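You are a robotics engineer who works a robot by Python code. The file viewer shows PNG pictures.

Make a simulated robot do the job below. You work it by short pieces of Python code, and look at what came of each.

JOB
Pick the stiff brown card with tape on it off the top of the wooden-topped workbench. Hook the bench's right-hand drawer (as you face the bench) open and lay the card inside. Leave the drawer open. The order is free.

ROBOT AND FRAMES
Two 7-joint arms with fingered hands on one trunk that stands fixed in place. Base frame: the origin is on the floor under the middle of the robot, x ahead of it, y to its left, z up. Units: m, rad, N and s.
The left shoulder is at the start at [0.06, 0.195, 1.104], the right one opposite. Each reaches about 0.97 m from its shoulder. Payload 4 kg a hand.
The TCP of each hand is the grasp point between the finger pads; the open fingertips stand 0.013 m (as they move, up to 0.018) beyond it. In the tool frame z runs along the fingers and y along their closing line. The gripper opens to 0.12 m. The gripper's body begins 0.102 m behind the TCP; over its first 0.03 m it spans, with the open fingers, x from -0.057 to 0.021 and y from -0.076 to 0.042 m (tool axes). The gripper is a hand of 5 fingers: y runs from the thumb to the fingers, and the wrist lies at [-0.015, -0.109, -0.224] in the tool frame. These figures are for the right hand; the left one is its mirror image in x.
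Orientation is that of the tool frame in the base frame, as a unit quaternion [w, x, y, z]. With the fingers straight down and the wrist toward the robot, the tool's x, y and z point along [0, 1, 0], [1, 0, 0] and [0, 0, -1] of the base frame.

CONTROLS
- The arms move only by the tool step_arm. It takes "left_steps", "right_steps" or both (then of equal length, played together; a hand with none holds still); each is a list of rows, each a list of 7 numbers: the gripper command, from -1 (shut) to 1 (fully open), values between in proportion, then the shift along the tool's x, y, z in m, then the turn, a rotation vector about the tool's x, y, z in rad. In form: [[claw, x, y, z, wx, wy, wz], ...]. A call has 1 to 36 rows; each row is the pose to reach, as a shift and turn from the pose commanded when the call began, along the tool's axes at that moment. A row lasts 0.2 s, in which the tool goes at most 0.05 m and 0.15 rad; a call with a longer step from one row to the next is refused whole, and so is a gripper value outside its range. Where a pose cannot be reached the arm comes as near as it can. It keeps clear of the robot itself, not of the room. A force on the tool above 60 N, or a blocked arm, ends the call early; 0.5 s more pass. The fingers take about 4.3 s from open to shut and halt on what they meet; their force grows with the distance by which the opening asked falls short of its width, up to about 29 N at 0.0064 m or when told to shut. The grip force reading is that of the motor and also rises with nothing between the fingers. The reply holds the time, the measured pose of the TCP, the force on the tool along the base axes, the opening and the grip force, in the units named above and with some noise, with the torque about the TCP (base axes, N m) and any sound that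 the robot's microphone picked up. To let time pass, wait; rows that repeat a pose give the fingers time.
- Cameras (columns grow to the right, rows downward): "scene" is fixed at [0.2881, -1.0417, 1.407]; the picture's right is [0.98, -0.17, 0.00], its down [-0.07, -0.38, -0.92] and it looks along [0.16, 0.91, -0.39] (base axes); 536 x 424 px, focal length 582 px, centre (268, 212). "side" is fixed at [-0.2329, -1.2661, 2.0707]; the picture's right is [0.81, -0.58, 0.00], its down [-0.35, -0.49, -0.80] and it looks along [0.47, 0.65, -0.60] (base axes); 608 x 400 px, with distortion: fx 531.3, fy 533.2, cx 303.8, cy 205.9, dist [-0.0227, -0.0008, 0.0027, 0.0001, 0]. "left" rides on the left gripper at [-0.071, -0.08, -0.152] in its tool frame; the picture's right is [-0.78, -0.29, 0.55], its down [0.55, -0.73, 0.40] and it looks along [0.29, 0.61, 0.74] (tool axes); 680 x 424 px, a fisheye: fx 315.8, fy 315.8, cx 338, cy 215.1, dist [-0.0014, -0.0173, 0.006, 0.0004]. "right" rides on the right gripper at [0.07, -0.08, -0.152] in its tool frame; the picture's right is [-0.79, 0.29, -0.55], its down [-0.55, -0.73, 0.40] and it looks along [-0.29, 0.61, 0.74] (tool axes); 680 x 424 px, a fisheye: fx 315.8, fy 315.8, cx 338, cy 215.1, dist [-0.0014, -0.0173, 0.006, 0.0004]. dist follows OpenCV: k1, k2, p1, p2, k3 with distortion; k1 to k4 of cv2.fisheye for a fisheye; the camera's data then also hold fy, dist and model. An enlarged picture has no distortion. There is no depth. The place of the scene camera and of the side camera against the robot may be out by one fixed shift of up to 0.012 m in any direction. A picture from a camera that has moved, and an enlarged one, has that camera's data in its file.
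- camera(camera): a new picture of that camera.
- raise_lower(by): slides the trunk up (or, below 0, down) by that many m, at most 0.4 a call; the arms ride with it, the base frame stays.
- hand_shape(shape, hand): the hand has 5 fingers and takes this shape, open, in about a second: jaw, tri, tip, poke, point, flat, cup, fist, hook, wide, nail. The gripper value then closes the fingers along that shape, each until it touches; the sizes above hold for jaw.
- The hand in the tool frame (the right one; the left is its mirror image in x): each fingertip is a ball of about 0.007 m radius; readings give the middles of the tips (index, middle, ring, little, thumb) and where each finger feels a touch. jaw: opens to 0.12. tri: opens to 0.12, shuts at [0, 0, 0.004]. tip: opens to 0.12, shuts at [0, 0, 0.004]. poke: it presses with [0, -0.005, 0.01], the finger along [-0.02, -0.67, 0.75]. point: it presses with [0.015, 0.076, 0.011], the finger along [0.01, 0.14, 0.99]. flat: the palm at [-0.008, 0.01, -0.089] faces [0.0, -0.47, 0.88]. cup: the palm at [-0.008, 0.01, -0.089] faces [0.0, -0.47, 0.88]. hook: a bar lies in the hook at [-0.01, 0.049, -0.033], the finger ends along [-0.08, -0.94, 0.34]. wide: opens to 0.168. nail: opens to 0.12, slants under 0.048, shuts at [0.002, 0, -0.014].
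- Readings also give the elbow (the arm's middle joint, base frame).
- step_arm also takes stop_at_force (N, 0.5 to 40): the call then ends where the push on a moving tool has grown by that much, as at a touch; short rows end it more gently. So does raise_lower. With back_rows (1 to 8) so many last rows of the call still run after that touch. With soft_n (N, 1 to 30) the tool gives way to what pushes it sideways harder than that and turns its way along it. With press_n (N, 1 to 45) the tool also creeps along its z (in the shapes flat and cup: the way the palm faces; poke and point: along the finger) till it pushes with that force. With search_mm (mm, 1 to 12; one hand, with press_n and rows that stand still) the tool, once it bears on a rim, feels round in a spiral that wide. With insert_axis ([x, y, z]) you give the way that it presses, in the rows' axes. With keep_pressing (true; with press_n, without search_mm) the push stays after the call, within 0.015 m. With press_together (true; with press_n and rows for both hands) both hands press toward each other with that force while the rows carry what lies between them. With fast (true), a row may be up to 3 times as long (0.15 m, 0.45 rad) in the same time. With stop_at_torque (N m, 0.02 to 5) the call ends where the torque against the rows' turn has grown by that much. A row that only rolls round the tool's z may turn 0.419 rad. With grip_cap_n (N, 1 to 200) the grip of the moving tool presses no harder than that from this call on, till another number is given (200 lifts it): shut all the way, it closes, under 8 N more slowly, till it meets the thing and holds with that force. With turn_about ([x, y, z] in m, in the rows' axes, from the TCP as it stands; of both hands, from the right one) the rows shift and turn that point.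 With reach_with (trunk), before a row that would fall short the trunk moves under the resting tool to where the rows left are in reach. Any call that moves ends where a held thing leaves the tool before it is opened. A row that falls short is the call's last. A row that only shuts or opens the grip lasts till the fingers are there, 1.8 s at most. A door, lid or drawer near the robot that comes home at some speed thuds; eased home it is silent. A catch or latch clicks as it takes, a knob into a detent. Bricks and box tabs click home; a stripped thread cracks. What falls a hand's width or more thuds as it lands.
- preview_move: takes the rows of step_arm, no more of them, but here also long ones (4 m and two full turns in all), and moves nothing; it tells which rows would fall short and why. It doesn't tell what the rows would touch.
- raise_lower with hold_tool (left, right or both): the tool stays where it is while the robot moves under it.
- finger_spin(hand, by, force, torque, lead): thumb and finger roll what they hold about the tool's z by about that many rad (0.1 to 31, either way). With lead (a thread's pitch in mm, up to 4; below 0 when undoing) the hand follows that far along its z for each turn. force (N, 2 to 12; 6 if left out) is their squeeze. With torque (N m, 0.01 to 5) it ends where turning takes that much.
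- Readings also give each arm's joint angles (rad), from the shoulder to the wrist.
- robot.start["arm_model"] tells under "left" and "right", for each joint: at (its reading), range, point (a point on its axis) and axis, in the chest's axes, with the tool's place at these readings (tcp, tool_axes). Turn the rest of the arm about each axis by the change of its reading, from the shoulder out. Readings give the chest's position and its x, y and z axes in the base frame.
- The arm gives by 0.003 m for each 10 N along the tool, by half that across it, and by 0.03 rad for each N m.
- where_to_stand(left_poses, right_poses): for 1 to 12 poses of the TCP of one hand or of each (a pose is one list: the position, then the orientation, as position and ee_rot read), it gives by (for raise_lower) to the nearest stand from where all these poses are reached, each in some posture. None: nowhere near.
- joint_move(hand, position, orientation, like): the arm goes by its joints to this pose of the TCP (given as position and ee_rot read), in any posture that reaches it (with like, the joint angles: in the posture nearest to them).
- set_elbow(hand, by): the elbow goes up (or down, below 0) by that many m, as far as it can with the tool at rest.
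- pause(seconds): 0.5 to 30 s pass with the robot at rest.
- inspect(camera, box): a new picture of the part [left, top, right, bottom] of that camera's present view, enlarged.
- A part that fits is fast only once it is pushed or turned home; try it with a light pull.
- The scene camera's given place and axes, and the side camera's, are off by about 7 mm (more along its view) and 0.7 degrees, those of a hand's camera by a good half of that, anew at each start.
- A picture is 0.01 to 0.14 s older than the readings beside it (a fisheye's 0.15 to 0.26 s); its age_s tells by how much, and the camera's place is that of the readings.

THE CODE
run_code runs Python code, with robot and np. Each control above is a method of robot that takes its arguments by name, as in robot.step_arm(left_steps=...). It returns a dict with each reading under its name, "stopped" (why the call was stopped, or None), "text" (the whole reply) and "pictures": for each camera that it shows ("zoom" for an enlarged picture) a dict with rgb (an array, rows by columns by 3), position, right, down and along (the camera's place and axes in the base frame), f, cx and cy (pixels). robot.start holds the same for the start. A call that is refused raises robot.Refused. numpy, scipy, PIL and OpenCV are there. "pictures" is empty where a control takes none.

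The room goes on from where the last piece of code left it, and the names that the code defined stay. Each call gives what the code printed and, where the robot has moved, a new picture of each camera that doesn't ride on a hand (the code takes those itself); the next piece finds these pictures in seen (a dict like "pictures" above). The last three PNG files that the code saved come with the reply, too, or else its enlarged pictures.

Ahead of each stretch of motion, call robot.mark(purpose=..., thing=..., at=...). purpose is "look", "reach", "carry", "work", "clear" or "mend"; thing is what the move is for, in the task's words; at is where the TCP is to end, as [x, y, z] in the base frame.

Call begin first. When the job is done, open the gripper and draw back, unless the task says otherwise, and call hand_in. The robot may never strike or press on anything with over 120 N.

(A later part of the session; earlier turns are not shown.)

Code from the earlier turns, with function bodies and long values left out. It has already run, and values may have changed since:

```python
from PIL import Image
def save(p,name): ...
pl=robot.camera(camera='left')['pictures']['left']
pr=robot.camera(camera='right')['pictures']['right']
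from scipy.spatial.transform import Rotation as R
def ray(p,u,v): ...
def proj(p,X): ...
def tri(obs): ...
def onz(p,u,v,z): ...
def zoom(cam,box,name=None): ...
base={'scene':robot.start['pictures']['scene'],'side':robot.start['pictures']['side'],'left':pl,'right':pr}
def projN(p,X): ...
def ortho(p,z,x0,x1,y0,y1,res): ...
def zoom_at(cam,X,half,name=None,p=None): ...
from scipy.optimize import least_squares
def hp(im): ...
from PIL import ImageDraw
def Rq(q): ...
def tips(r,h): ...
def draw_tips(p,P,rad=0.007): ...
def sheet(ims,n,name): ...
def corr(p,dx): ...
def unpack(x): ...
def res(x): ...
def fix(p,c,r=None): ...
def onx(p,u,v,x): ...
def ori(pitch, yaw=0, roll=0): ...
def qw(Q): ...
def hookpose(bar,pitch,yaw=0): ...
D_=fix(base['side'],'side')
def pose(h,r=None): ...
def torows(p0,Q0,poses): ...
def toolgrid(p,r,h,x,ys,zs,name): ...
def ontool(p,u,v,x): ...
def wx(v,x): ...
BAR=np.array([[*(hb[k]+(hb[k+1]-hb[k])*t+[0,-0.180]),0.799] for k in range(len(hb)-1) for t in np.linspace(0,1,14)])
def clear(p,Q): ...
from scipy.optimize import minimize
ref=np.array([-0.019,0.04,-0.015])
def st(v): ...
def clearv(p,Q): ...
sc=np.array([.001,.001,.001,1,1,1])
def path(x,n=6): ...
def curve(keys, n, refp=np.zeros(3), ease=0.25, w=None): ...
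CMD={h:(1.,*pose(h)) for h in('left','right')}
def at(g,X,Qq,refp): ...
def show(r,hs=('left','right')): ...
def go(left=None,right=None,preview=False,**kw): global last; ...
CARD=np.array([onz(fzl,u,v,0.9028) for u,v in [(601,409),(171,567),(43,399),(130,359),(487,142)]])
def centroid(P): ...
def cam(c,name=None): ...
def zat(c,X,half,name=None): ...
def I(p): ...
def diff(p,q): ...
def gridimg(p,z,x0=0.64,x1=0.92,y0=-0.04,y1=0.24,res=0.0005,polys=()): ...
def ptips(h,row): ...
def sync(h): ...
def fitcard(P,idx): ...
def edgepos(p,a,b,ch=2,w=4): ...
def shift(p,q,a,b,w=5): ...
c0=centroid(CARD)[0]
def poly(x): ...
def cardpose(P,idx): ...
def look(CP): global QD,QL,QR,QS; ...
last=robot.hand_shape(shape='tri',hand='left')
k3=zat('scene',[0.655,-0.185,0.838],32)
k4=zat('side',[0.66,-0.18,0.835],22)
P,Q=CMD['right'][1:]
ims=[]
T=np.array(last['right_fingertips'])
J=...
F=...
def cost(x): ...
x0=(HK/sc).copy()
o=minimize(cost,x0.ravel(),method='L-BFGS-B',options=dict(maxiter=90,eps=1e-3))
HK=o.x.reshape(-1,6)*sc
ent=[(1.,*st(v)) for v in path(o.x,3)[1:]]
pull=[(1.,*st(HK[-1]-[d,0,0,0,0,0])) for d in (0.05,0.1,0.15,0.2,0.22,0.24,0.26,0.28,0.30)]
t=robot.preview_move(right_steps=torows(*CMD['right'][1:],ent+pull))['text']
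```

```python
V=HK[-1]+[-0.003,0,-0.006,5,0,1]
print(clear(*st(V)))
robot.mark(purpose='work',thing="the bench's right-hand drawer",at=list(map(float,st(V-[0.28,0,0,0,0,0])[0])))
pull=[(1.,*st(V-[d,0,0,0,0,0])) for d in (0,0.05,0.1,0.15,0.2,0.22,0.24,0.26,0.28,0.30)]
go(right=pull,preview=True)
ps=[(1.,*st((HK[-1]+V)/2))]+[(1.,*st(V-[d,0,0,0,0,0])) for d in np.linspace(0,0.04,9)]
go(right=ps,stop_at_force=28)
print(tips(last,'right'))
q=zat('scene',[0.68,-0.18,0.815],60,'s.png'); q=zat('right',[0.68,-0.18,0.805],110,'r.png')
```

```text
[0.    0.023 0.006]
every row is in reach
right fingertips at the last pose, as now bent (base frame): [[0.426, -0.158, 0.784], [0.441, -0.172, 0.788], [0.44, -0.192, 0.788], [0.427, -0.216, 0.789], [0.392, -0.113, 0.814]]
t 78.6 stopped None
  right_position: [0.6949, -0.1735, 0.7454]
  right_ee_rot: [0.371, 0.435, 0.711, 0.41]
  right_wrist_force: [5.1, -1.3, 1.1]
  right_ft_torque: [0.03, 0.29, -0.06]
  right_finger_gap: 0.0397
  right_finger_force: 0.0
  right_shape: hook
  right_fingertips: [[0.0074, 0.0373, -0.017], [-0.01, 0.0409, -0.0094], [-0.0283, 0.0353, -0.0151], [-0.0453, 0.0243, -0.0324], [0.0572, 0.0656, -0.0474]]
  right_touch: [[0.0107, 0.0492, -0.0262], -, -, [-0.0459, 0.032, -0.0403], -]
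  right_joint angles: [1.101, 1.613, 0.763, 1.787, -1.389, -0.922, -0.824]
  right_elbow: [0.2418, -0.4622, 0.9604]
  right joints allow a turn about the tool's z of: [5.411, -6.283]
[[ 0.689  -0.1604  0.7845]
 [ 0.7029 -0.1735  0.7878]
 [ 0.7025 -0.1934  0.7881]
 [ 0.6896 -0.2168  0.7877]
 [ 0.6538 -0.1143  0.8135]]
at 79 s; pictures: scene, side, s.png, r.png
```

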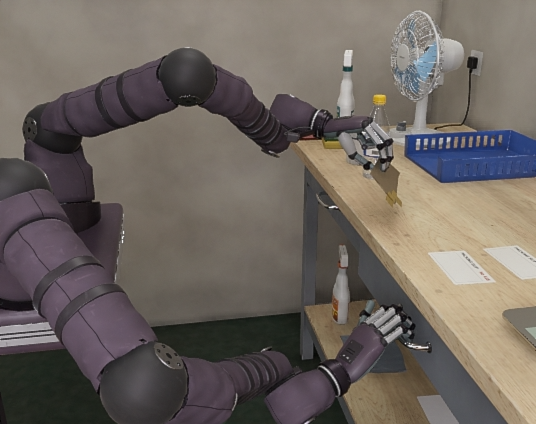

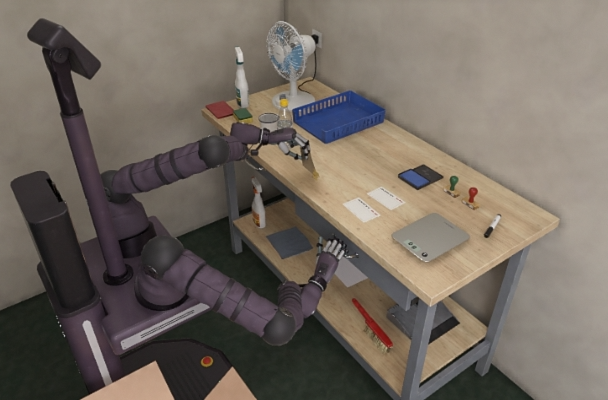

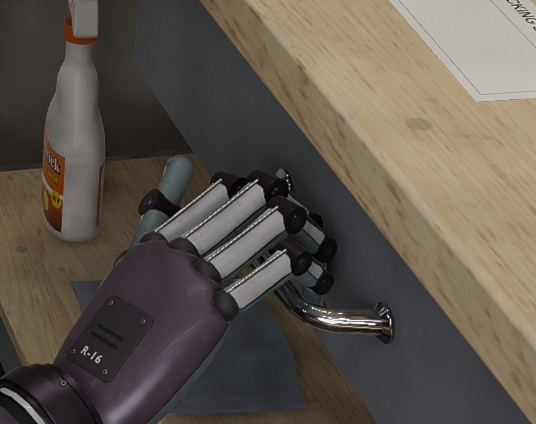

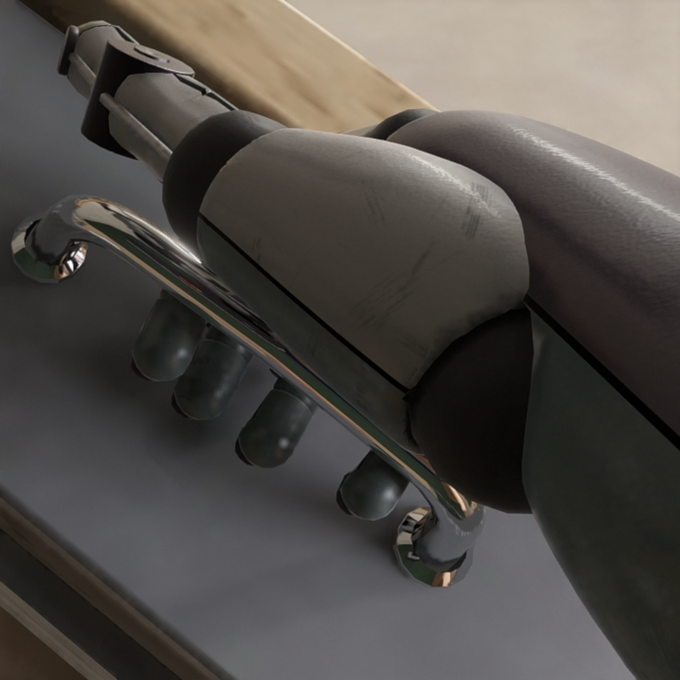

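```python
print('carton',tri([(fix(pr,'right'),(453,380)),(D_,(157,362))]))
for dd in (0.26,0.28,0.30):
    E0=V-[dd,0,0,0,0,0]
    ex=[E0,E0+[0.004,0,0.012,-5,0,-1],E0+[0.002,0,0.04,-14,0,-3],E0+[-0.045,-0.03,0.045,-14,10,0],E0+[-0.07,-0.14,0.045,-10,20,5]]
    print(dd); go(right=[(1.,*st(V-[d,0,0,0,0,0])) for d in (0.1,0.15,0.2,0.24)]+[(1.,*st(v)) for v in ex],preview=True)
```

```text
carton (array([ 0.175 , -0.3723,  1.0402]), [0.2502, 0.2502])
0.26
every row is in reach
right fingertips at the last pose, as now bent (base frame): [[0.39, -0.304, 0.831], [0.407, -0.311, 0.835], [0.414, -0.33, 0.832], [0.411, -0.357, 0.828], [0.338, -0.279, 0.862]]
0.28
every row is in reach
right fingertips at the last pose, as now bent (base frame): [[0.37, -0.304, 0.831], [0.387, -0.311, 0.835], [0.394, -0.33, 0.832], [0.39, -0.357, 0.828], [0.318, -0.279, 0.862]]
0.3
every row is in reach
right fingertips at the last pose, as now bent (base frame): [[0.35, -0.304, 0.831], [0.367, -0.311, 0.835], [0.374, -0.33, 0.832], [0.371, -0.357, 0.828], [0.298, -0.279, 0.862]]
at 79 s; pictures: scene, side
```

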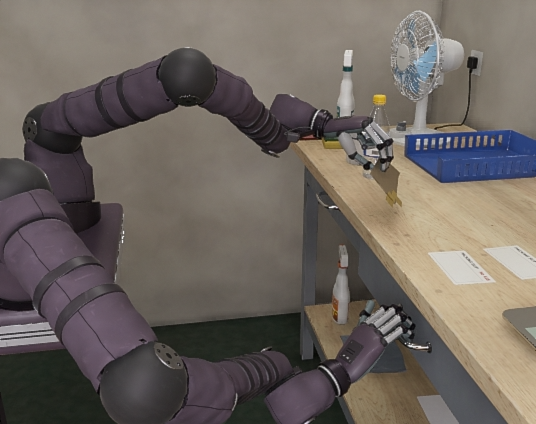

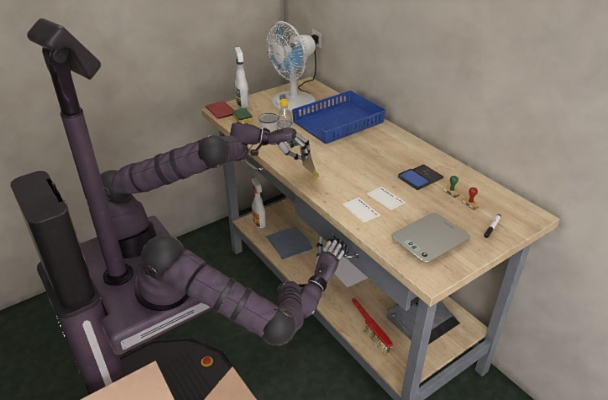

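```python
zoom('side',[40,290,300,400],'c.png')
pr_now=cam('right'); pl_now=cam('left')
ims=[]
for p in (fix(pr,'right'),pl_now,pr_now,fix(pl,'left')):
    im=I(p); d=ImageDraw.Draw(im)
    for uv,col in (((157,362),(255,0,0)),((232,368),(0,255,0)),((254,398),(0,255,255))):
        for z in np.arange(0.6,1.75,0.1):
            X=onz(D_,*uv,z)
            if (X-p['position'])@p['along']>0.02:
                u,v=proj(p,X); d.ellipse([u-2,v-2,u+2,v+2],fill=col); d.text((u+3,v),f'{z:.1f}',fill=col)
    ims.append(im)
sheet(ims,2,'o.png')
for z in (0.8,1.0,1.2,1.4,1.6): print(z,onz(D_,157,362,z),onz(D_,232,368,z),onz(D_,254,398,z),onz(D_,82,398,z))
```

```text
0.8 [-0.0375 -0.2571  0.8   ] [ 0.127  -0.3993  0.8   ] [ 0.1281 -0.5166  0.8   ] [-0.2491 -0.248   0.8   ]
1.0 [-0.0694 -0.4162  1.    ] [ 0.0691 -0.536   1.    ] [ 0.07   -0.6347  1.    ] [-0.2476 -0.4085  1.    ]
1.2 [-0.1013 -0.5753  1.2   ] [ 0.0113 -0.6726  1.2   ] [ 0.012  -0.7528  1.2   ] [-0.246  -0.5691  1.2   ]
1.4 [-0.1332 -0.7344  1.4   ] [-0.0466 -0.8093  1.4   ] [-0.046 -0.871  1.4  ] [-0.2445 -0.7296  1.4   ]
1.6 [-0.165  -0.8935  1.6   ] [-0.1044 -0.9459  1.6   ] [-0.104  -0.9891  1.6   ] [-0.243  -0.8901  1.6   ]
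at 79 s; pictures: c.png, o.png
```

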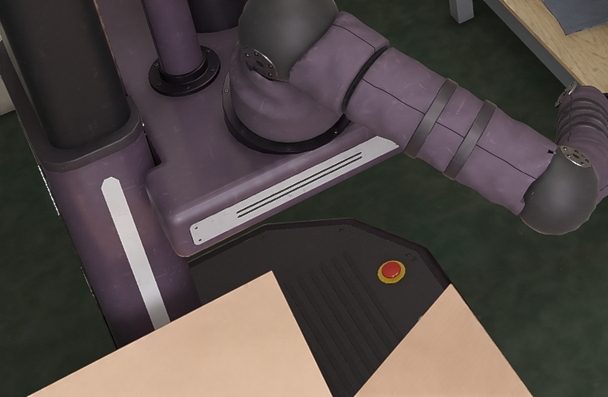

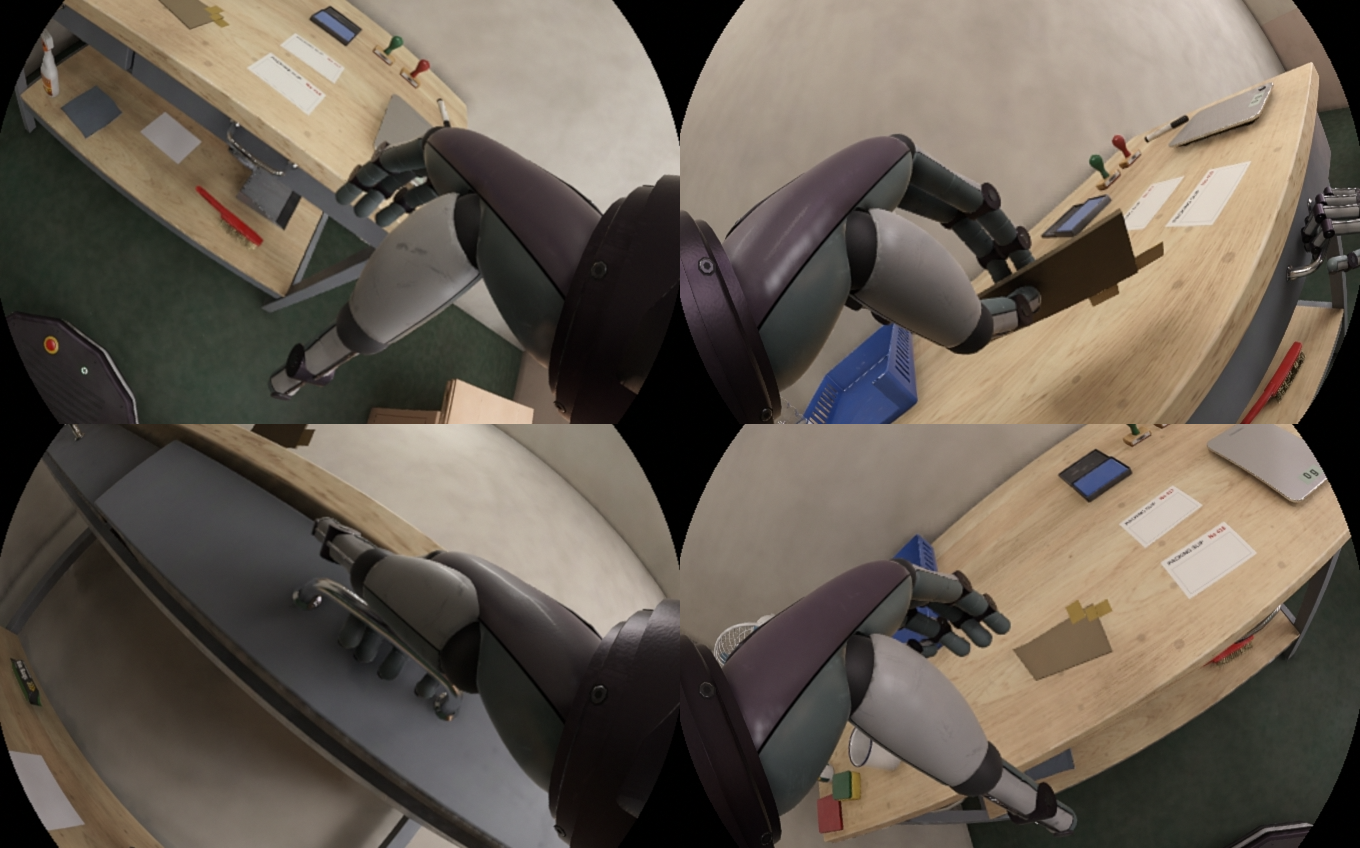

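```python
ps=curve([CMD['right'],(1.,*st(V-[0.19,0,0,0,0,0]))],13,ease=0.25)
go(right=ps)
print(tips(last,'right'))
q=zat('side',[0.62,-0.18,0.8],90,'s.png')
```

```text
t 81.6 stopped None
  right_position: [0.5441, -0.1718, 0.7452]
  right_ee_rot: [0.371, 0.435, 0.71, 0.41]
  right_wrist_force: [4.4, -0.7, 0.4]
  right_ft_torque: [0.02, 0.29, 0.01]
  right_finger_gap: 0.0397
  right_finger_force: 0.1
  right_shape: hook
  right_fingertips: [[0.0074, 0.0373, -0.017], [-0.01, 0.0409, -0.0094], [-0.0283, 0.0353, -0.0151], [-0.0453, 0.0243, -0.0324], [0.0572, 0.0656, -0.0474]]
  right_touch: [[0.0118, 0.0486, -0.026], -, -, [-0.0468, 0.0327, -0.0409], -]
  right_joint angles: [1.363, 1.531, 0.581, 2.173, -1.506, -1.045, -0.998]
  right_elbow: [0.1547, -0.5066, 0.971]
  right joints allow a turn about the tool's z of: [5.585, -2.793]
[[ 0.5382 -0.1588  0.7843]
 [ 0.5521 -0.1718  0.7876]
 [ 0.5516 -0.1918  0.7879]
 [ 0.5387 -0.2151  0.7875]
 [ 0.503  -0.1127  0.8133]]
at 82 s; pictures: scene, side, s.png
```

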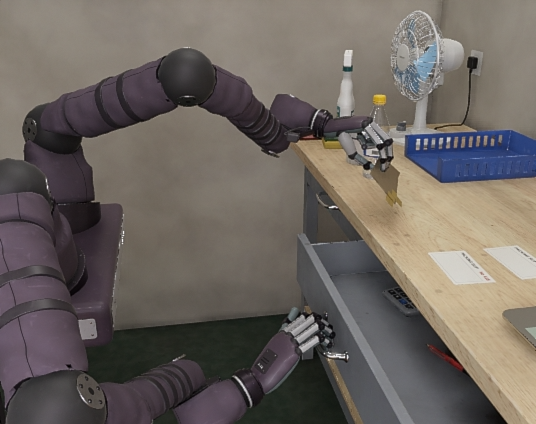

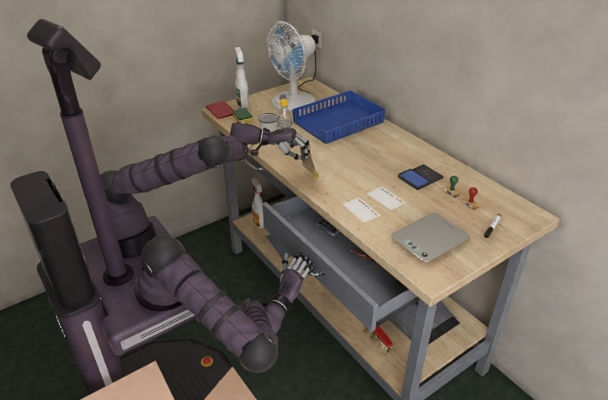

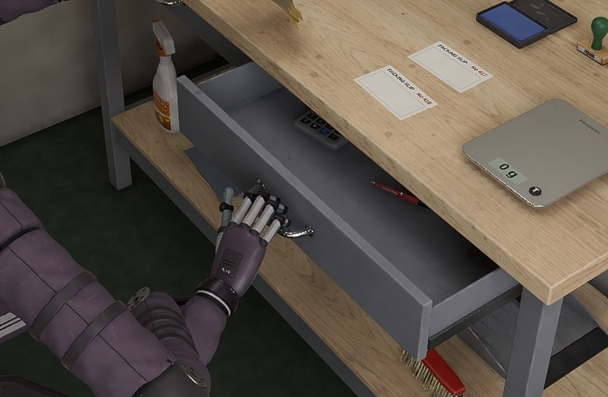

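```python
zoom('side',[200,330,290,400],'c.png')
sd=robot.camera(camera='side')['pictures']['side']
for nm,(u,v) in dict(corner=(232,374),c2=(234,382),c3=(232,394),left=(152,372),left2=(130,392),bench=(480,250),floor=(310,380)).items():
    print(nm,base['side']['rgb'][v-2:v+3,u-2:u+3].mean((0,1)).round(0),sd['rgb'][v-2:v+3,u-2:u+3].mean((0,1)).round(0))
ds=zat('scene',[0.66,-0.02,0.79],85,'s.png'); dl=cam('left','l.png')
```

```text
corner [181. 147. 123.] [170. 137. 112.]
c2 [180. 145. 121.] [171. 137. 112.]
c3 [177. 143. 118.] [174. 140. 116.]
left [190. 156. 132.] [188. 155. 131.]
left2 [195. 161. 137.] [194. 160. 136.]
bench [181. 157. 127.] [181. 156. 127.]
floor [37. 43. 35.] [34. 40. 32.]
at 82 s; pictures: c.png, s.png, l.png
```

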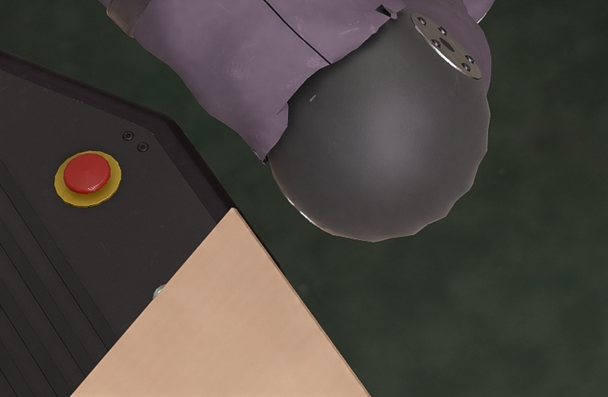

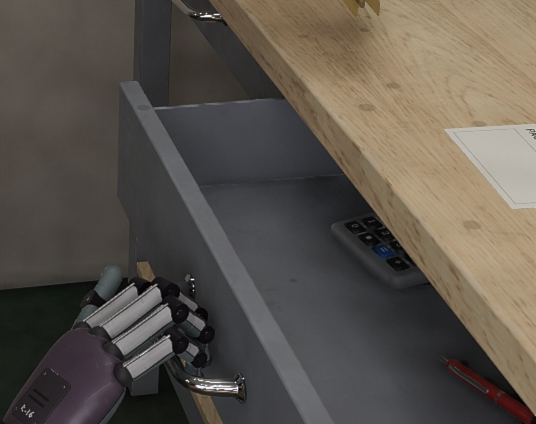

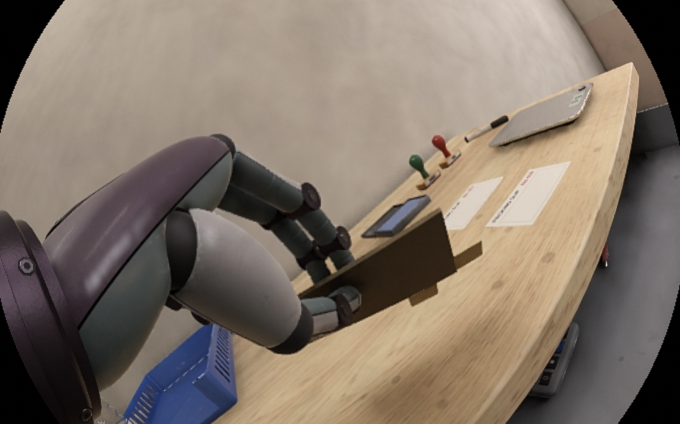

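```python
AM=robot.start['arm_model']
def fk(h,q):
    m=AM[h]; Pn=np.array(m['point']);Ax=np.array(m['axis']); Rr=R.identity(); t=np.zeros(3); pts=[]
    for i in range(7):
        p=Rr.apply(Pn[i])+t; a_=Rr.apply(Ax[i]); pts.append(p); r=R.from_rotvec(a_/np.linalg.norm(a_)*(q[i]-m['at'][i])); Rr=r*Rr; t=r.apply(t-p)+p
    c=np.array(last['chest position'])
    return Rr.apply(m['tcp'])+t+c,Rr*R.from_matrix(np.array(m['tool_axes']).T),np.array(pts)+c
qr_=np.array(last['right_joint angles']); print(fk('right',qr_)[0],fk('right',qr_)[2])
def ik(h,p,Qq,q0,ez=None,ax=2):
    def r(q):
        a,b_,pts=fk(h,q); e=[*(a-p),*(0.3*(b_*Qq.inv()).as_rotvec()),*(1e-3*(q-q0))]
        if ez is not None: e.append(0.3*(pts[3,ax]-ez))
        return e
    return least_squares(r,q0).x
for d in (0.19,0.28):
    for ez in (0.97,0.99,1.01,1.03,1.05):
        q=ik('right',*st(V-[d,0,0,0,0,0]),qr_,ez); pts=fk('right',q)[2]; print(d,q.round(2),pts[3],pts[5])
for uv,z in [((120,83),.86),((138,82),.86)]: print('front top',onz(ds,*uv,z))
print('floor corner line',[ (lambda o,d:o+d*(0.115-o[1])/d[1])(*ray(ds,u,v)) for u,v in ((202,187),(340,175),(160,107))])
sz=zat('side',[0.62,-0.18,0.8],90)
print('pen tip',tri([(ds,(441,355)),(sz,(370,181))]),'calc',tri([(ds,(333,227)),(sz,(294,121))]),tri([(ds,(395,288)),(sz,(335,149))]),'spot',tri([(ds,(294,280)),(sz,(288,158))]))
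```

```text
[ 0.5446 -0.1733  0.7476] [[ 0.0616 -0.1389  0.9476]
 [ 0.0614 -0.1958  1.1037]
 [ 0.0833 -0.2944  1.0722]
 [ 0.1547 -0.5106  0.9705]
 [ 0.2103 -0.4383  0.8936]
 [ 0.3178 -0.2759  0.7382]
 [ 0.3804 -0.2495  0.7547]]
0.19 [ 1.36  1.53  0.57  2.17 -1.51 -1.06 -0.99] [ 0.157  -0.5098  0.97  ] [ 0.3166 -0.2755  0.7349]
0.19 [ 1.26  1.48  0.5   2.17 -1.46 -1.17 -0.98] [ 0.1867 -0.5072  0.99  ] [ 0.3166 -0.2755  0.7349]
0.19 [ 1.16  1.43  0.43  2.16 -1.41 -1.28 -0.97] [ 0.218  -0.4996  1.01  ] [ 0.3166 -0.2755  0.7349]
0.19 [ 1.04  1.39  0.35  2.16 -1.35 -1.4  -0.95] [ 0.2513 -0.4858  1.0299] [ 0.3166 -0.2755  0.7349]
0.19 [ 0.9   1.35  0.24  2.16 -1.27 -1.54 -0.91] [ 0.2872 -0.4635  1.0499] [ 0.3166 -0.2755  0.7349]
0.28 [ 1.54  1.51  0.42  2.32 -1.71 -1.08 -1.04] [ 0.0883 -0.5229  0.97  ] [ 0.2266 -0.2755  0.7349]
0.28 [ 1.41  1.46  0.35  2.32 -1.64 -1.23 -1.06] [ 0.1323 -0.5239  0.99  ] [ 0.2266 -0.2755  0.7349]
0.28 [ 1.26  1.41  0.26  2.32 -1.56 -1.38 -1.06] [ 0.1806 -0.5161  1.0099] [ 0.2266 -0.2756  0.7349]
0.28 [ 1.07  1.37  0.15  2.32 -1.48 -1.56 -1.06] [ 0.2349 -0.4959  1.0299] [ 0.2266 -0.2756  0.7349]
0.28 [ 0.82  1.36 -0.01  2.31 -1.37 -1.81 -1.02] [ 0.3006 -0.4516  1.0497] [ 0.2266 -0.2756  0.7349]
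front top [0.5647 0.129  0.86  ]
front top [0.5812 0.1282 0.86  ]
floor corner line [array([0.6418, 0.115 , 0.7538]), array([0.7767, 0.115 , 0.7536]), array([0.5989, 0.115 , 0.8397])]
pen tip (array([ 0.7487, -0.1709,  0.7513]), [0.0004, 0.0004]) calc (array([0.7395, 0.0312, 0.7499]), [0.0012, 0.0012]) (array([ 0.7562, -0.0667,  0.7452]), [0.0, 0.0]) spot (array([ 0.6799, -0.0336,  0.7405]), [0.0005, 0.0005])
at 82 s; pictures: 324_zoom.png
```

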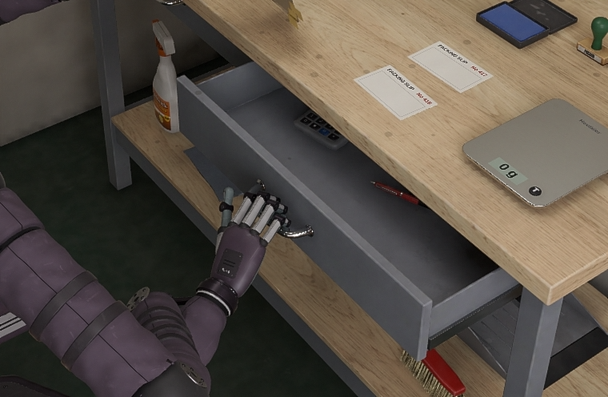

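```python
last=robot.set_elbow(hand='right',by=0.075); show(last,['right'])
sync('right'); print(CMD['right'][1]-st(V-[0.19,0,0,0,0,0])[0])
if last['right_elbow'][0]>0.21:
    ps=curve([CMD['right'],(1.,*st(V-[0.235,0,0,0,0,0]))],4,ease=0)
    go(right=ps,stop_at_force=12)
q=zat('side',[0.58,-0.18,0.8],90,'s.png')
```

```text
t 83.2 stopped None
  right_position: [0.5435, -0.1731, 0.7463]
  right_ee_rot: [0.372, 0.436, 0.709, 0.41]
  right_wrist_force: [2.5, -0.4, 0.2]
  right_ft_torque: [0.03, 0.19, 0.0]
  right_finger_gap: 0.0403
  right_finger_force: 0.0
  right_shape: hook
  right_fingertips: [[0.0077, 0.0378, -0.0177], [-0.01, 0.0409, -0.0094], [-0.0283, 0.0353, -0.0151], [-0.0462, 0.0264, -0.0323], [0.0572, 0.0656, -0.0474]]
  right_touch: [[0.0111, 0.0503, -0.0261], -, -, [-0.0458, 0.0318, -0.041], -]
  right_joint angles: [0.967, 1.36, 0.295, 2.166, -1.304, -1.473, -0.929]
  right_elbow: [0.2685, -0.4729, 1.0415]
cmd [ 0.5431 -0.172   0.7455] meas [ 0.5435 -0.1731  0.7463] drot [-0.0015 -0.004   0.0039]
[-0.0001  0.0004  0.0002]
t 85.5 stopped None
  right_position: [0.4999, -0.1724, 0.746]
  right_ee_rot: [0.371, 0.435, 0.71, 0.41]
  right_wrist_force: [5.8, 0.4, 0.5]
  right_ft_torque: [0.03, 0.28, 0.0]
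  right_finger_gap: 0.0396
  right_finger_force: 0.1
  right_shape: hook
  right_fingertips: [[0.0077, 0.0378, -0.0177], [-0.01, 0.0409, -0.0094], [-0.0283, 0.0353, -0.0151], [-0.0462, 0.0248, -0.0338], [0.0572, 0.0656, -0.0474]]
  right_touch: [[0.011, 0.0502, -0.0265], -, -, [-0.0461, 0.0323, -0.0411], -]
  right_joint angles: [1.012, 1.356, 0.229, 2.251, -1.377, -1.522, -0.988]
  right_elbow: [0.2507, -0.4831, 1.0367]
  right joints allow a turn about the tool's z of: [5.76, -2.793]
at 85 s; pictures: scene, side, s.png
```

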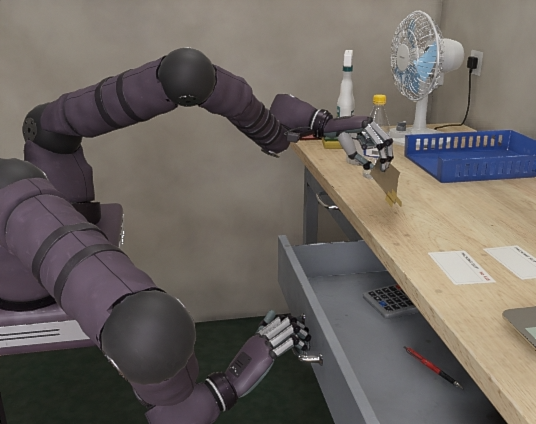

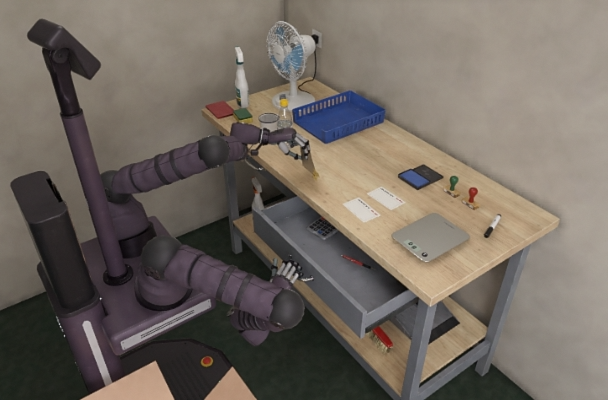

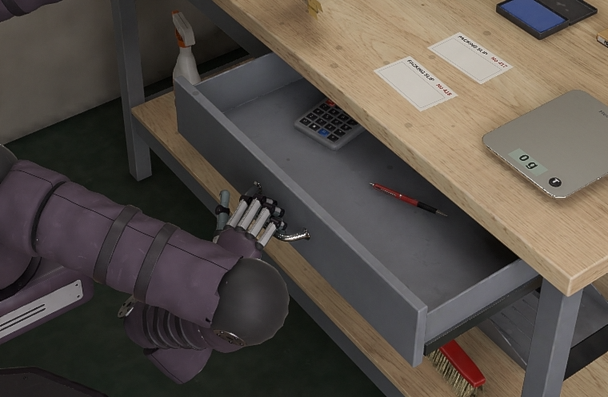

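```python
E0=V-[0.29,0,0,0,0,0]
ex=[E0,E0+[0.004,0,0.012,-5,0,-1],E0+[0.002,0,0.04,-14,0,-3],E0+[-0.05,-0.02,0.045,-14,3,0],E0+[-0.075,-0.09,0.04,-14,3,0]]
t=robot.preview_move(right_steps=torows(*CMD['right'][1:],[(1.,*st(v)) for v in ex]))['text']; print(t)
if t.startswith('every'):
    ps=curve([CMD['right'],(1.,*st(E0))],5,ease=0)
    go(right=ps,stop_at_force=12)
q=zat('side',[0.55,-0.18,0.8],95,'s.png')
```

```text
every row is in reach
right fingertips at the last pose, as now bent (base frame): [[0.361, -0.25, 0.825], [0.375, -0.262, 0.829], [0.377, -0.282, 0.827], [0.366, -0.307, 0.824], [0.316, -0.21, 0.848]]
t 88.2 stopped None
  right_position: [0.4431, -0.173, 0.7447]
  right_ee_rot: [0.371, 0.435, 0.711, 0.409]
  right_wrist_force: [4.9, 0.6, 0.5]
  right_ft_torque: [0.0, 0.25, -0.04]
  right_finger_gap: 0.0399
  right_finger_force: 0.1
  right_shape: hook
  right_fingertips: [[0.0077, 0.0378, -0.0177], [-0.01, 0.0409, -0.0094], [-0.0283, 0.0353, -0.0151], [-0.0458, 0.0249, -0.0324], [0.0572, 0.0656, -0.0474]]
  right_touch: [[0.011, 0.0497, -0.025], -, -, [-0.0466, 0.0314, -0.041], -]
  right_joint angles: [1.072, 1.365, 0.127, 2.337, -1.492, -1.581, -1.066]
  right_elbow: [0.2331, -0.4978, 1.0299]
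  right joints allow a turn about the tool's z of: [0.524, -1.92]
at 88 s; pictures: scene, side, s.png
```

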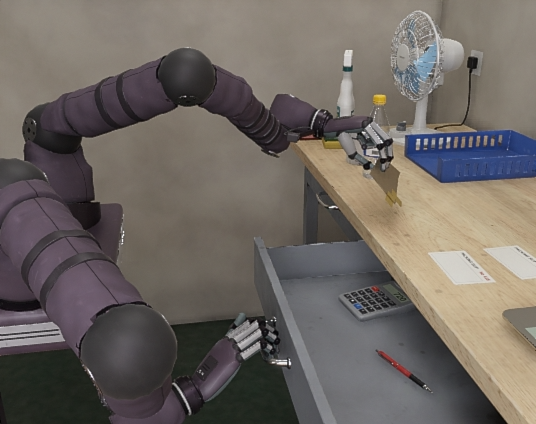

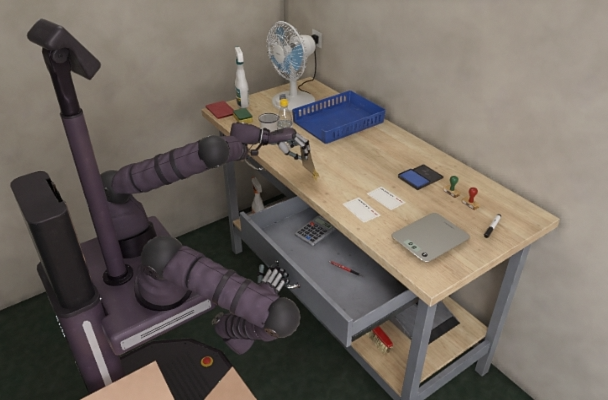

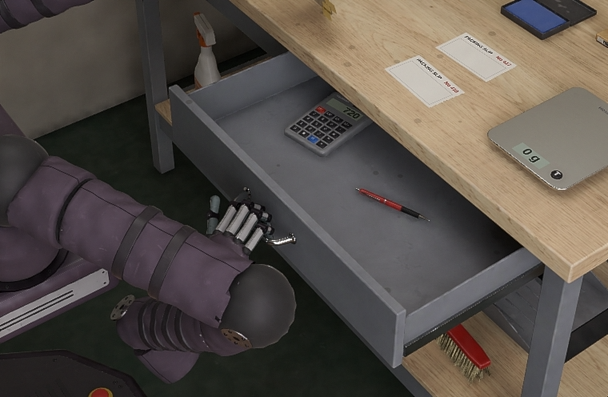

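```python
ex=[E0,E0+[0.004,0,0.008,-4,0,-1],E0+[0.002,0,0.036,-14,0,-3],E0+[-0.04,0,0.046,-17,-2,-3],E0+[-0.095,0,0.043,-17,-3,-3]]
ps=curve([(1.,*st(v)) for v in ex],11,ref,w=[1,2,1.6,1.6])
for g,p,Qq in ps: print(clear(p+[0.287,0,0],Qq)[[0,2]])
q_=ik('right',*ps[-1][1:],np.array(last['right_joint angles'])); print(fk('right',q_)[2][3:6])
t=robot.preview_move(right_steps=torows(*CMD['right'][1:],ps))['text']; print(t)
if t.startswith('every') and fk('right',q_)[2][3,0]>0.17:
    robot.mark(purpose='clear',thing="the bench's right-hand drawer",at=list(map(float,ps[-1][1])))
    go(right=ps)
```

```text
[-0.0015  0.0084]
[0.0005 0.0062]
[0.0017 0.0051]
[0.003  0.0053]
[0.0084 0.006 ]
[0.0111 0.0129]
[0.0186 0.0363]
[0.03   0.0602]
[0.0462 0.0833]
[0.0582 0.0984]
[0.0625 0.1035]
[[ 0.1841 -0.5081  0.9899]
 [ 0.1664 -0.4393  0.894 ]
 [ 0.1487 -0.273   0.7094]]
every row is in reach
right fingertips at the last pose, as now bent (base frame): [[0.344, -0.159, 0.826], [0.356, -0.172, 0.832], [0.356, -0.192, 0.831], [0.344, -0.216, 0.827], [0.301, -0.114, 0.845]]
t 91.0 stopped None
  right_position: [0.3625, -0.1703, 0.7904]
  right_ee_rot: [0.46, 0.376, 0.64, 0.487]
  right_wrist_force: [-0.3, 0.1, 0.8]
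  right_ft_torque: [0.01, 0.03, 0.02]
  right_finger_gap: 0.0398
  right_finger_force: 0.1
  right_shape: hook
  right_fingertips: [[0.0082, 0.0363, -0.0164], [-0.01, 0.0409, -0.0094], [-0.0283, 0.0353, -0.0151], [-0.0458, 0.0249, -0.0324], [0.0572, 0.0656, -0.0474]]
  right_joint angles: [1.258, 1.461, -0.024, 2.309, -2.014, -1.717, -1.213]
  right_elbow: [0.1671, -0.509, 0.9903]
  right joints allow a turn about the tool's z of: [1.047, -1.222]
at 91 s; pictures: scene, side
```

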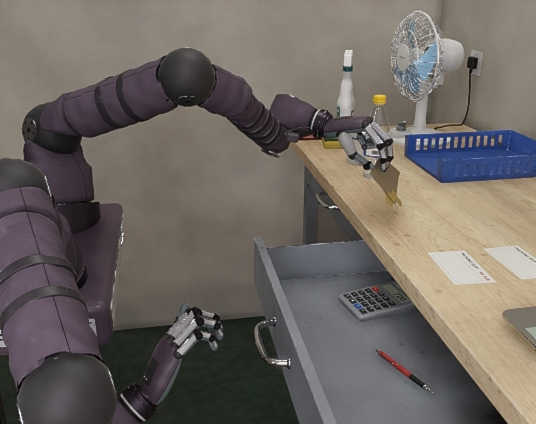

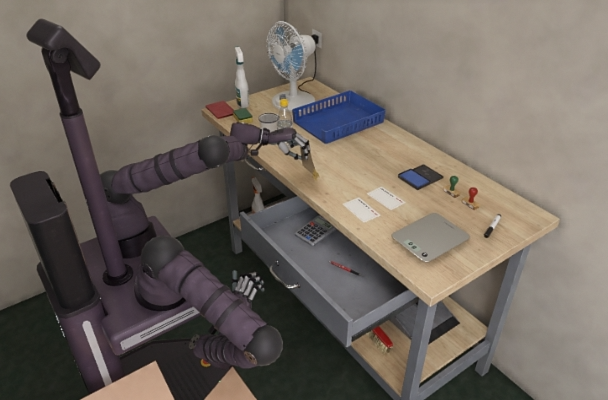

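```python
ds=zat('scene',[0.6,-0.08,0.78],110); dd=zat('side',[0.58,-0.18,0.78],90)
sheet([gridimg(p,0.745,0.44,0.84,-0.5,0.16,0.0008) for p in (ds,dd)],1,'o.png')
cs=zat('scene',[0.755,0.09,0.975],36,'cs.png'); cd=zat('side',[0.755,0.09,0.975],26); cl=zat('left',[0.755,0.085,0.985],125)
sheet([I(cd),I(cl)],2,'cd.png')
```

```text
at 91 s; pictures: o.png, cs.png, cd.png
```

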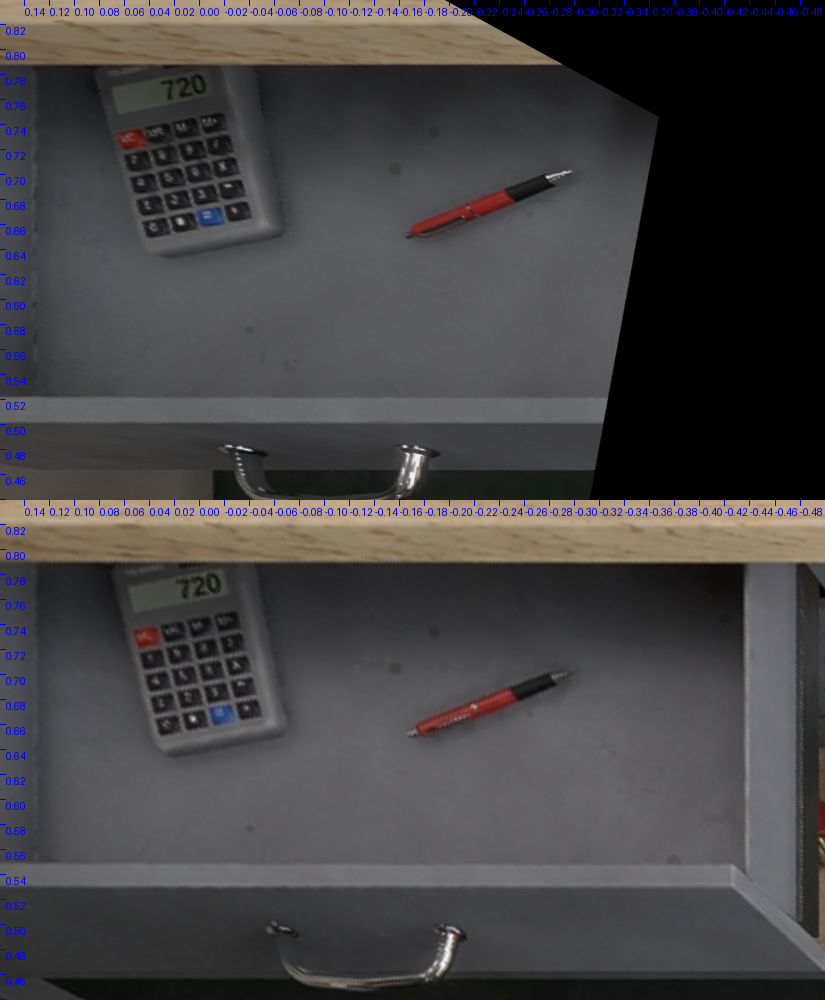

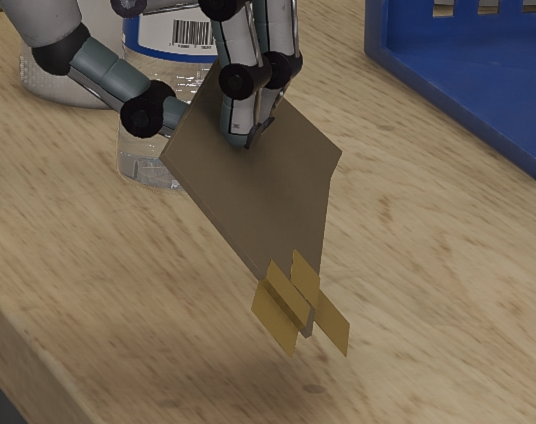

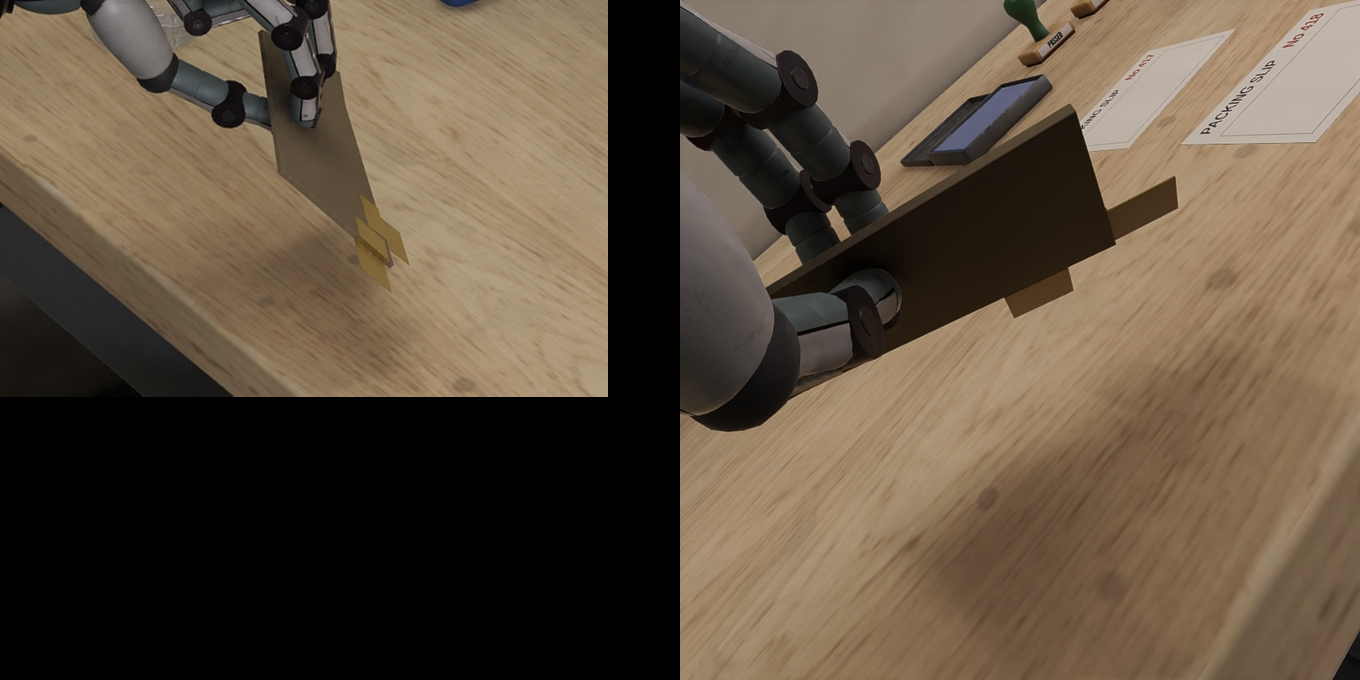

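```python
# card model in its first (flat) place, about its middle; z=0 is the underside
M3={k:np.array([*(np.array(v[:2])-c0),v[2]]) for k,v in dict(D=(*CARD[0,:2],.002),A=(*CARD[1,:2],.002),B=(*CARD[2,:2],.002),N=(*CARD[3,:2],.002),C=(*CARD[4,:2],.001),F1a=(0.882,0.0686,0),F1b=(0.8807,0.0451,0),F2=(0.8503,0.008,0),F2b=(0.8274,0.0113,0)).items()}
ob=[('D',cs,(163,158)),('D',cd,(279,173)),('D',cl,(394,108)),('C',cs,(310,337)),('C',cd,(391,266)),('C',cl,(435,244)),('B',cs,(341,152)),('B',cd,(339,73)),('A',cd,(261,32)),('F1b',cs,(348,356)),('F1b',cd,(409,265)),('F1b',cl,(393,290)),('F2',cs,(293,356)),('F2',cd,(391,292)),('F2',cl,(498,207)),('F1a',cl,(335,317)),('F2b',cl,(494,177))]
P,Q=CMD['left'][1:]
def rs(x):
    r=[]
    for k,p,uv in ob:
        w,dp=projN(p,R.from_rotvec(x[3:]).apply(M3[k])+x[:3]); r+=list((w-uv)/p['f']*dp*1000)
    return r
R0=R.from_euler('z',-35,degrees=True)*R.from_euler('y',48,degrees=True)*R.from_euler('z',18.7,degrees=True)
o=least_squares(rs,np.r_[0.755,0.10,0.995,R0.as_rotvec()]); print(np.std(o.fun))
Rc=Q.inv()*R.from_rotvec(o.x[3:]); tc=Q.inv().apply(o.x[:3]-P)   # card in tool frame
CT={k:Rc.apply(v)+tc for k,v in M3.items()}; print(CT,'normal',Rc.apply([0,0,1]))
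# hand model (left, tri): points with radii
def handpts(gap):
    h=gap/2+0.007
    return np.array([[0,-h,0.003,.008],[0,-h-0.012,-0.022,.008],[-0.002,-0.036-gap*.2,-0.055,.012],[0,-0.025,-0.11,.018],[-0.008,h,.005,.008],[.009,h,.005,.008],[-0.008,h+.035,-.04,.009],[.01,h+.038,-.04,.009],[.028,.035,-.045,.009],[.046,.025,-.06,.009],[.028,.0,-.04,.009],[.047,.025,-.095,.012],[.028,.035,-.095,.012],[-.008,.037,-.097,.012],[.045,-.02,-.125,.015],[.015,-.055,-.155,.043],[-.071,-.08,-.152,.018],[-.075,-.095,-.17,.018],[.015,-.109,-.224,.055],[.015,-.151,-.28,.07]])
def boxd(X,lo,hi): return np.linalg.norm(np.maximum(np.maximum(np.array(lo)-X,X-np.array(hi)),0),axis=-1)
BOX=dict(top=([.693,-.6,.865],[1.4,.9,.9]),front=([.466,-.5,.738],[.486,.14,.861]),left=([.48,.125,.74],[.9,.14,.84]),calc=([.637,-.07,.745],[.8,.07,.762]),pen=([.647,-.30,.745],[.705,-.163,.757]))
def clr(p,Qq,gap,card=True):
    H=handpts(gap); X=p+Qq.apply(H[:,:3]); r=H[:,3]
    if card: X=np.vstack([X,p+Qq.apply(np.array(list(CT.values())))]); r=np.r_[r,np.zeros(len(CT))]
    return {k:(round(float((boxd(X,*v)-r).min()),3),int((boxd(X,*v)-r).argmin())) for k,v in BOX.items()}
def layplan(cx,cy,cyaw,alpha):
    Rf=R.from_euler('z',cyaw,degrees=True); tf=np.array([cx,cy,0.745]); FL={k:Rf.apply(v)+tf for k,v in M3.items()}
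    h0=FL['B']*[1,1,0]+[0,0,0.745]; ax=FL['B']-FL['F1b']; ax[2]=0; ax/=np.linalg.norm(ax)
    Rh=R.from_rotvec(ax*np.radians(alpha)); Rw=Rh*Rf; tw=Rh.apply(tf-h0)+h0
    Qq=Rw*Rc.inv(); return FL,h0,ax,tw-Qq.apply(tc),Qq
for cx,cy,cyaw in ((0.582,-0.138,-36),(0.572,-0.135,-22),(0.565,-0.13,-10)):
  for al in (55,65,75):
    FL,h0,ax,p,Qq=layplan(cx,cy,cyaw,al); print(cyaw,al,p,'z',Qq.apply([0,0,1]),clr(p,Qq,0))
  print({k:v[:2].round(3) for k,v in FL.items()})
```

```text
0.4879249277421163
{'D': array([-0.0726,  0.0019, -0.0092]), 'A': array([ 0.0461, -0.001 , -0.0195]), 'B': array([ 0.0849, -0.0032,  0.043 ]), 'N': array([ 0.0546, -0.0025,  0.0465]), 'C': array([-0.058 , -0.0011,  0.0747]), 'F1a': array([-0.0129, -0.0035,  0.086 ]), 'F1b': array([-0.0356, -0.003 ,  0.0921]), 'F2': array([-0.0803, -0.0015,  0.0749]), 'F2b': array([-0.0843, -0.001 ,  0.0521])} normal [0.0261 0.9995 0.0193]
-36 55 [ 0.5979 -0.1348  0.8052] z [ 0.263  -0.6103 -0.7472] {'top': (0.055, 9), 'front': (-0.013, 18), 'left': (0.023, 19), 'calc': (0.034, 22), 'pen': (0.037, 23)}
-36 65 [ 0.6073 -0.1406  0.8111] z [ 0.146  -0.537  -0.8308] {'top': (0.038, 9), 'front': (0.029, 18), 'left': (0.066, 19), 'calc': (0.034, 22), 'pen': (0.036, 23)}
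-36 75 [ 0.6174 -0.147   0.815 ] z [ 0.0184 -0.4572 -0.8892] {'top': (0.017, 11), 'front': (0.071, 18), 'left': (0.114, 19), 'calc': (0.034, 22), 'pen': (0.035, 23)}
{'D': array([ 0.506, -0.153]), 'A': array([ 0.596, -0.075]), 'B': array([ 0.664, -0.103]), 'N': array([ 0.642, -0.123]), 'C': array([ 0.567, -0.212]), 'F1a': array([ 0.61 , -0.195]), 'F1b': array([ 0.595, -0.213]), 'F2': array([ 0.549, -0.225]), 'F2b': array([ 0.532, -0.209])}
-22 55 [ 0.5867 -0.128   0.8052] z [ 0.4028 -0.5286 -0.7472] {'top': (0.074, 7), 'front': (-0.02, 15), 'left': (0.072, 18), 'calc': (0.011, 22), 'pen': (0.035, 25)}
-22 65 [ 0.5972 -0.1314  0.8111] z [ 0.2715 -0.4858 -0.8308] {'top': (0.055, 7), 'front': (0.014, 15), 'left': (0.094, 18), 'calc': (0.012, 22), 'pen': (0.035, 25)}
-22 75 [ 0.6085 -0.1351  0.815 ] z [ 0.1285 -0.4391 -0.8892] {'top': (0.036, 7), 'front': (0.049, 15), 'left': (0.124, 18), 'calc': (0.012, 22), 'pen': (0.036, 25)}
{'D': array([ 0.502, -0.167]), 'A': array([ 0.571, -0.07 ]), 'B': array([ 0.644, -0.081]), 'N': array([ 0.627, -0.106]), 'C': array([ 0.575, -0.211]), 'F1a': array([ 0.613, -0.183]), 'F1b': array([ 0.603, -0.205]), 'F2': array([ 0.561, -0.228]), 'F2b': array([ 0.541, -0.216])}
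-10 55 [ 0.5779 -0.1201  0.8052] z [ 0.5039 -0.4333 -0.7472] {'top': (0.087, 7), 'front': (-0.02, 15), 'left': (0.114, 18), 'calc': (0.012, 22), 'pen': (0.033, 25)}
-10 65 [ 0.5889 -0.1213  0.8111] z [ 0.3666 -0.4187 -0.8308] {'top': (0.067, 7), 'front': (0.006, 15), 'left': (0.121, 18), 'calc': (0.011, 22), 'pen': (0.033, 25)}
-10 75 [ 0.6007 -0.1225  0.815 ] z [ 0.217  -0.4028 -0.8892] {'top': (0.047, 7), 'front': (0.035, 15), 'left': (0.137, 18), 'calc': (0.011, 22), 'pen': (0.034, 25)}
{'D': array([ 0.503, -0.176]), 'A': array([ 0.55 , -0.067]), 'B': array([ 0.624, -0.062]), 'N': array([ 0.612, -0.091]), 'C': array([ 0.584, -0.203]), 'F1a': array([ 0.615, -0.169]), 'F1b': array([ 0.61 , -0.192]), 'F2': array([ 0.574, -0.223]), 'F2b': array([ 0.552, -0.216])}
at 91 s; pictures: none, as the robot has not moved
```

```python
cx,cy,cyaw,AL=0.585,-0.138,-38,67
FL,h0,ax,pT,QT=layplan(cx,cy,cyaw,AL)
E=pT+QT.apply([0,-0.0015,-0.0155]); fdir=np.cross(ax,[0,0,1]); print('fdir',fdir,'E',E,'tool y',QT.apply([0,1,0]),'tool x',QT.apply([1,0,0]))
def Eat(al): return R.from_rotvec(ax*np.radians(al-AL)).apply(E-h0)+h0
def thumbT(gap): return np.array([0,-gap/2-0.0075,0.0035])
Xe=Eat(15)+[0,0,-0.0095]-0.003*fdir; print(Xe)
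for pt,yw,rl in ((70,-55,0),(75,-55,0),(78,-55,0),(75,-65,0),(72,-65,0),(72,-75,0)):
    Qe=ori(pt,yw,rl); print(pt,yw,np.degrees((Qe*QT.inv()).magnitude()).round(),clr(Xe-Qe.apply(thumbT(0.05)),Qe,0.05,False))
for al in (77,82,87):
    Qe=layplan(cx,cy,cyaw,al)[4]; print(al,Qe.apply([0,1,0]),clr(Xe-Qe.apply(thumbT(0.05)),Qe,0.05,False))
```

```text
fdir [ 0.8285 -0.56    0.    ] E [ 0.6094 -0.1339  0.8245] tool y [ 0.7438 -0.5231  0.4161] tool x [ 0.6604  0.671  -0.337 ]
[ 0.5656 -0.1043  0.7582]
70 -55 24.0 {'top': (0.065, 11), 'front': (0.013, 16), 'left': (0.084, 19), 'calc': (0.061, 10), 'pen': (0.039, 5)}
75 -55 26.0 {'top': (0.06, 11), 'front': (0.018, 16), 'left': (0.105, 19), 'calc': (0.06, 10), 'pen': (0.035, 5)}
78 -55 27.0 {'top': (0.056, 11), 'front': (0.022, 16), 'left': (0.118, 19), 'calc': (0.059, 10), 'pen': (0.034, 5)}
75 -65 32.0 {'top': (0.06, 11), 'front': (0.017, 16), 'left': (0.1, 19), 'calc': (0.063, 10), 'pen': (0.042, 5)}
72 -65 30.0 {'top': (0.063, 11), 'front': (0.013, 16), 'left': (0.087, 19), 'calc': (0.063, 10), 'pen': (0.043, 5)}
72 -75 38.0 {'top': (0.064, 11), 'front': (0.012, 16), 'left': (0.085, 19), 'calc': (0.067, 10), 'pen': (0.052, 5)}
77 [ 0.7922 -0.5559  0.2519] {'top': (0.043, 11), 'front': (0.029, 18), 'left': (0.069, 18), 'calc': (0.036, 10), 'pen': (0.032, 5)}
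82 [ 0.8073 -0.5661  0.1666] {'top': (0.038, 12), 'front': (0.041, 16), 'left': (0.082, 18), 'calc': (0.034, 10), 'pen': (0.03, 5)}
87 [ 0.8163 -0.5721  0.08  ] {'top': (0.034, 12), 'front': (0.051, 16), 'left': (0.095, 18), 'calc': (0.031, 10), 'pen': (0.029, 5)}
at 91 s; pictures: none, as the robot has not moved
```

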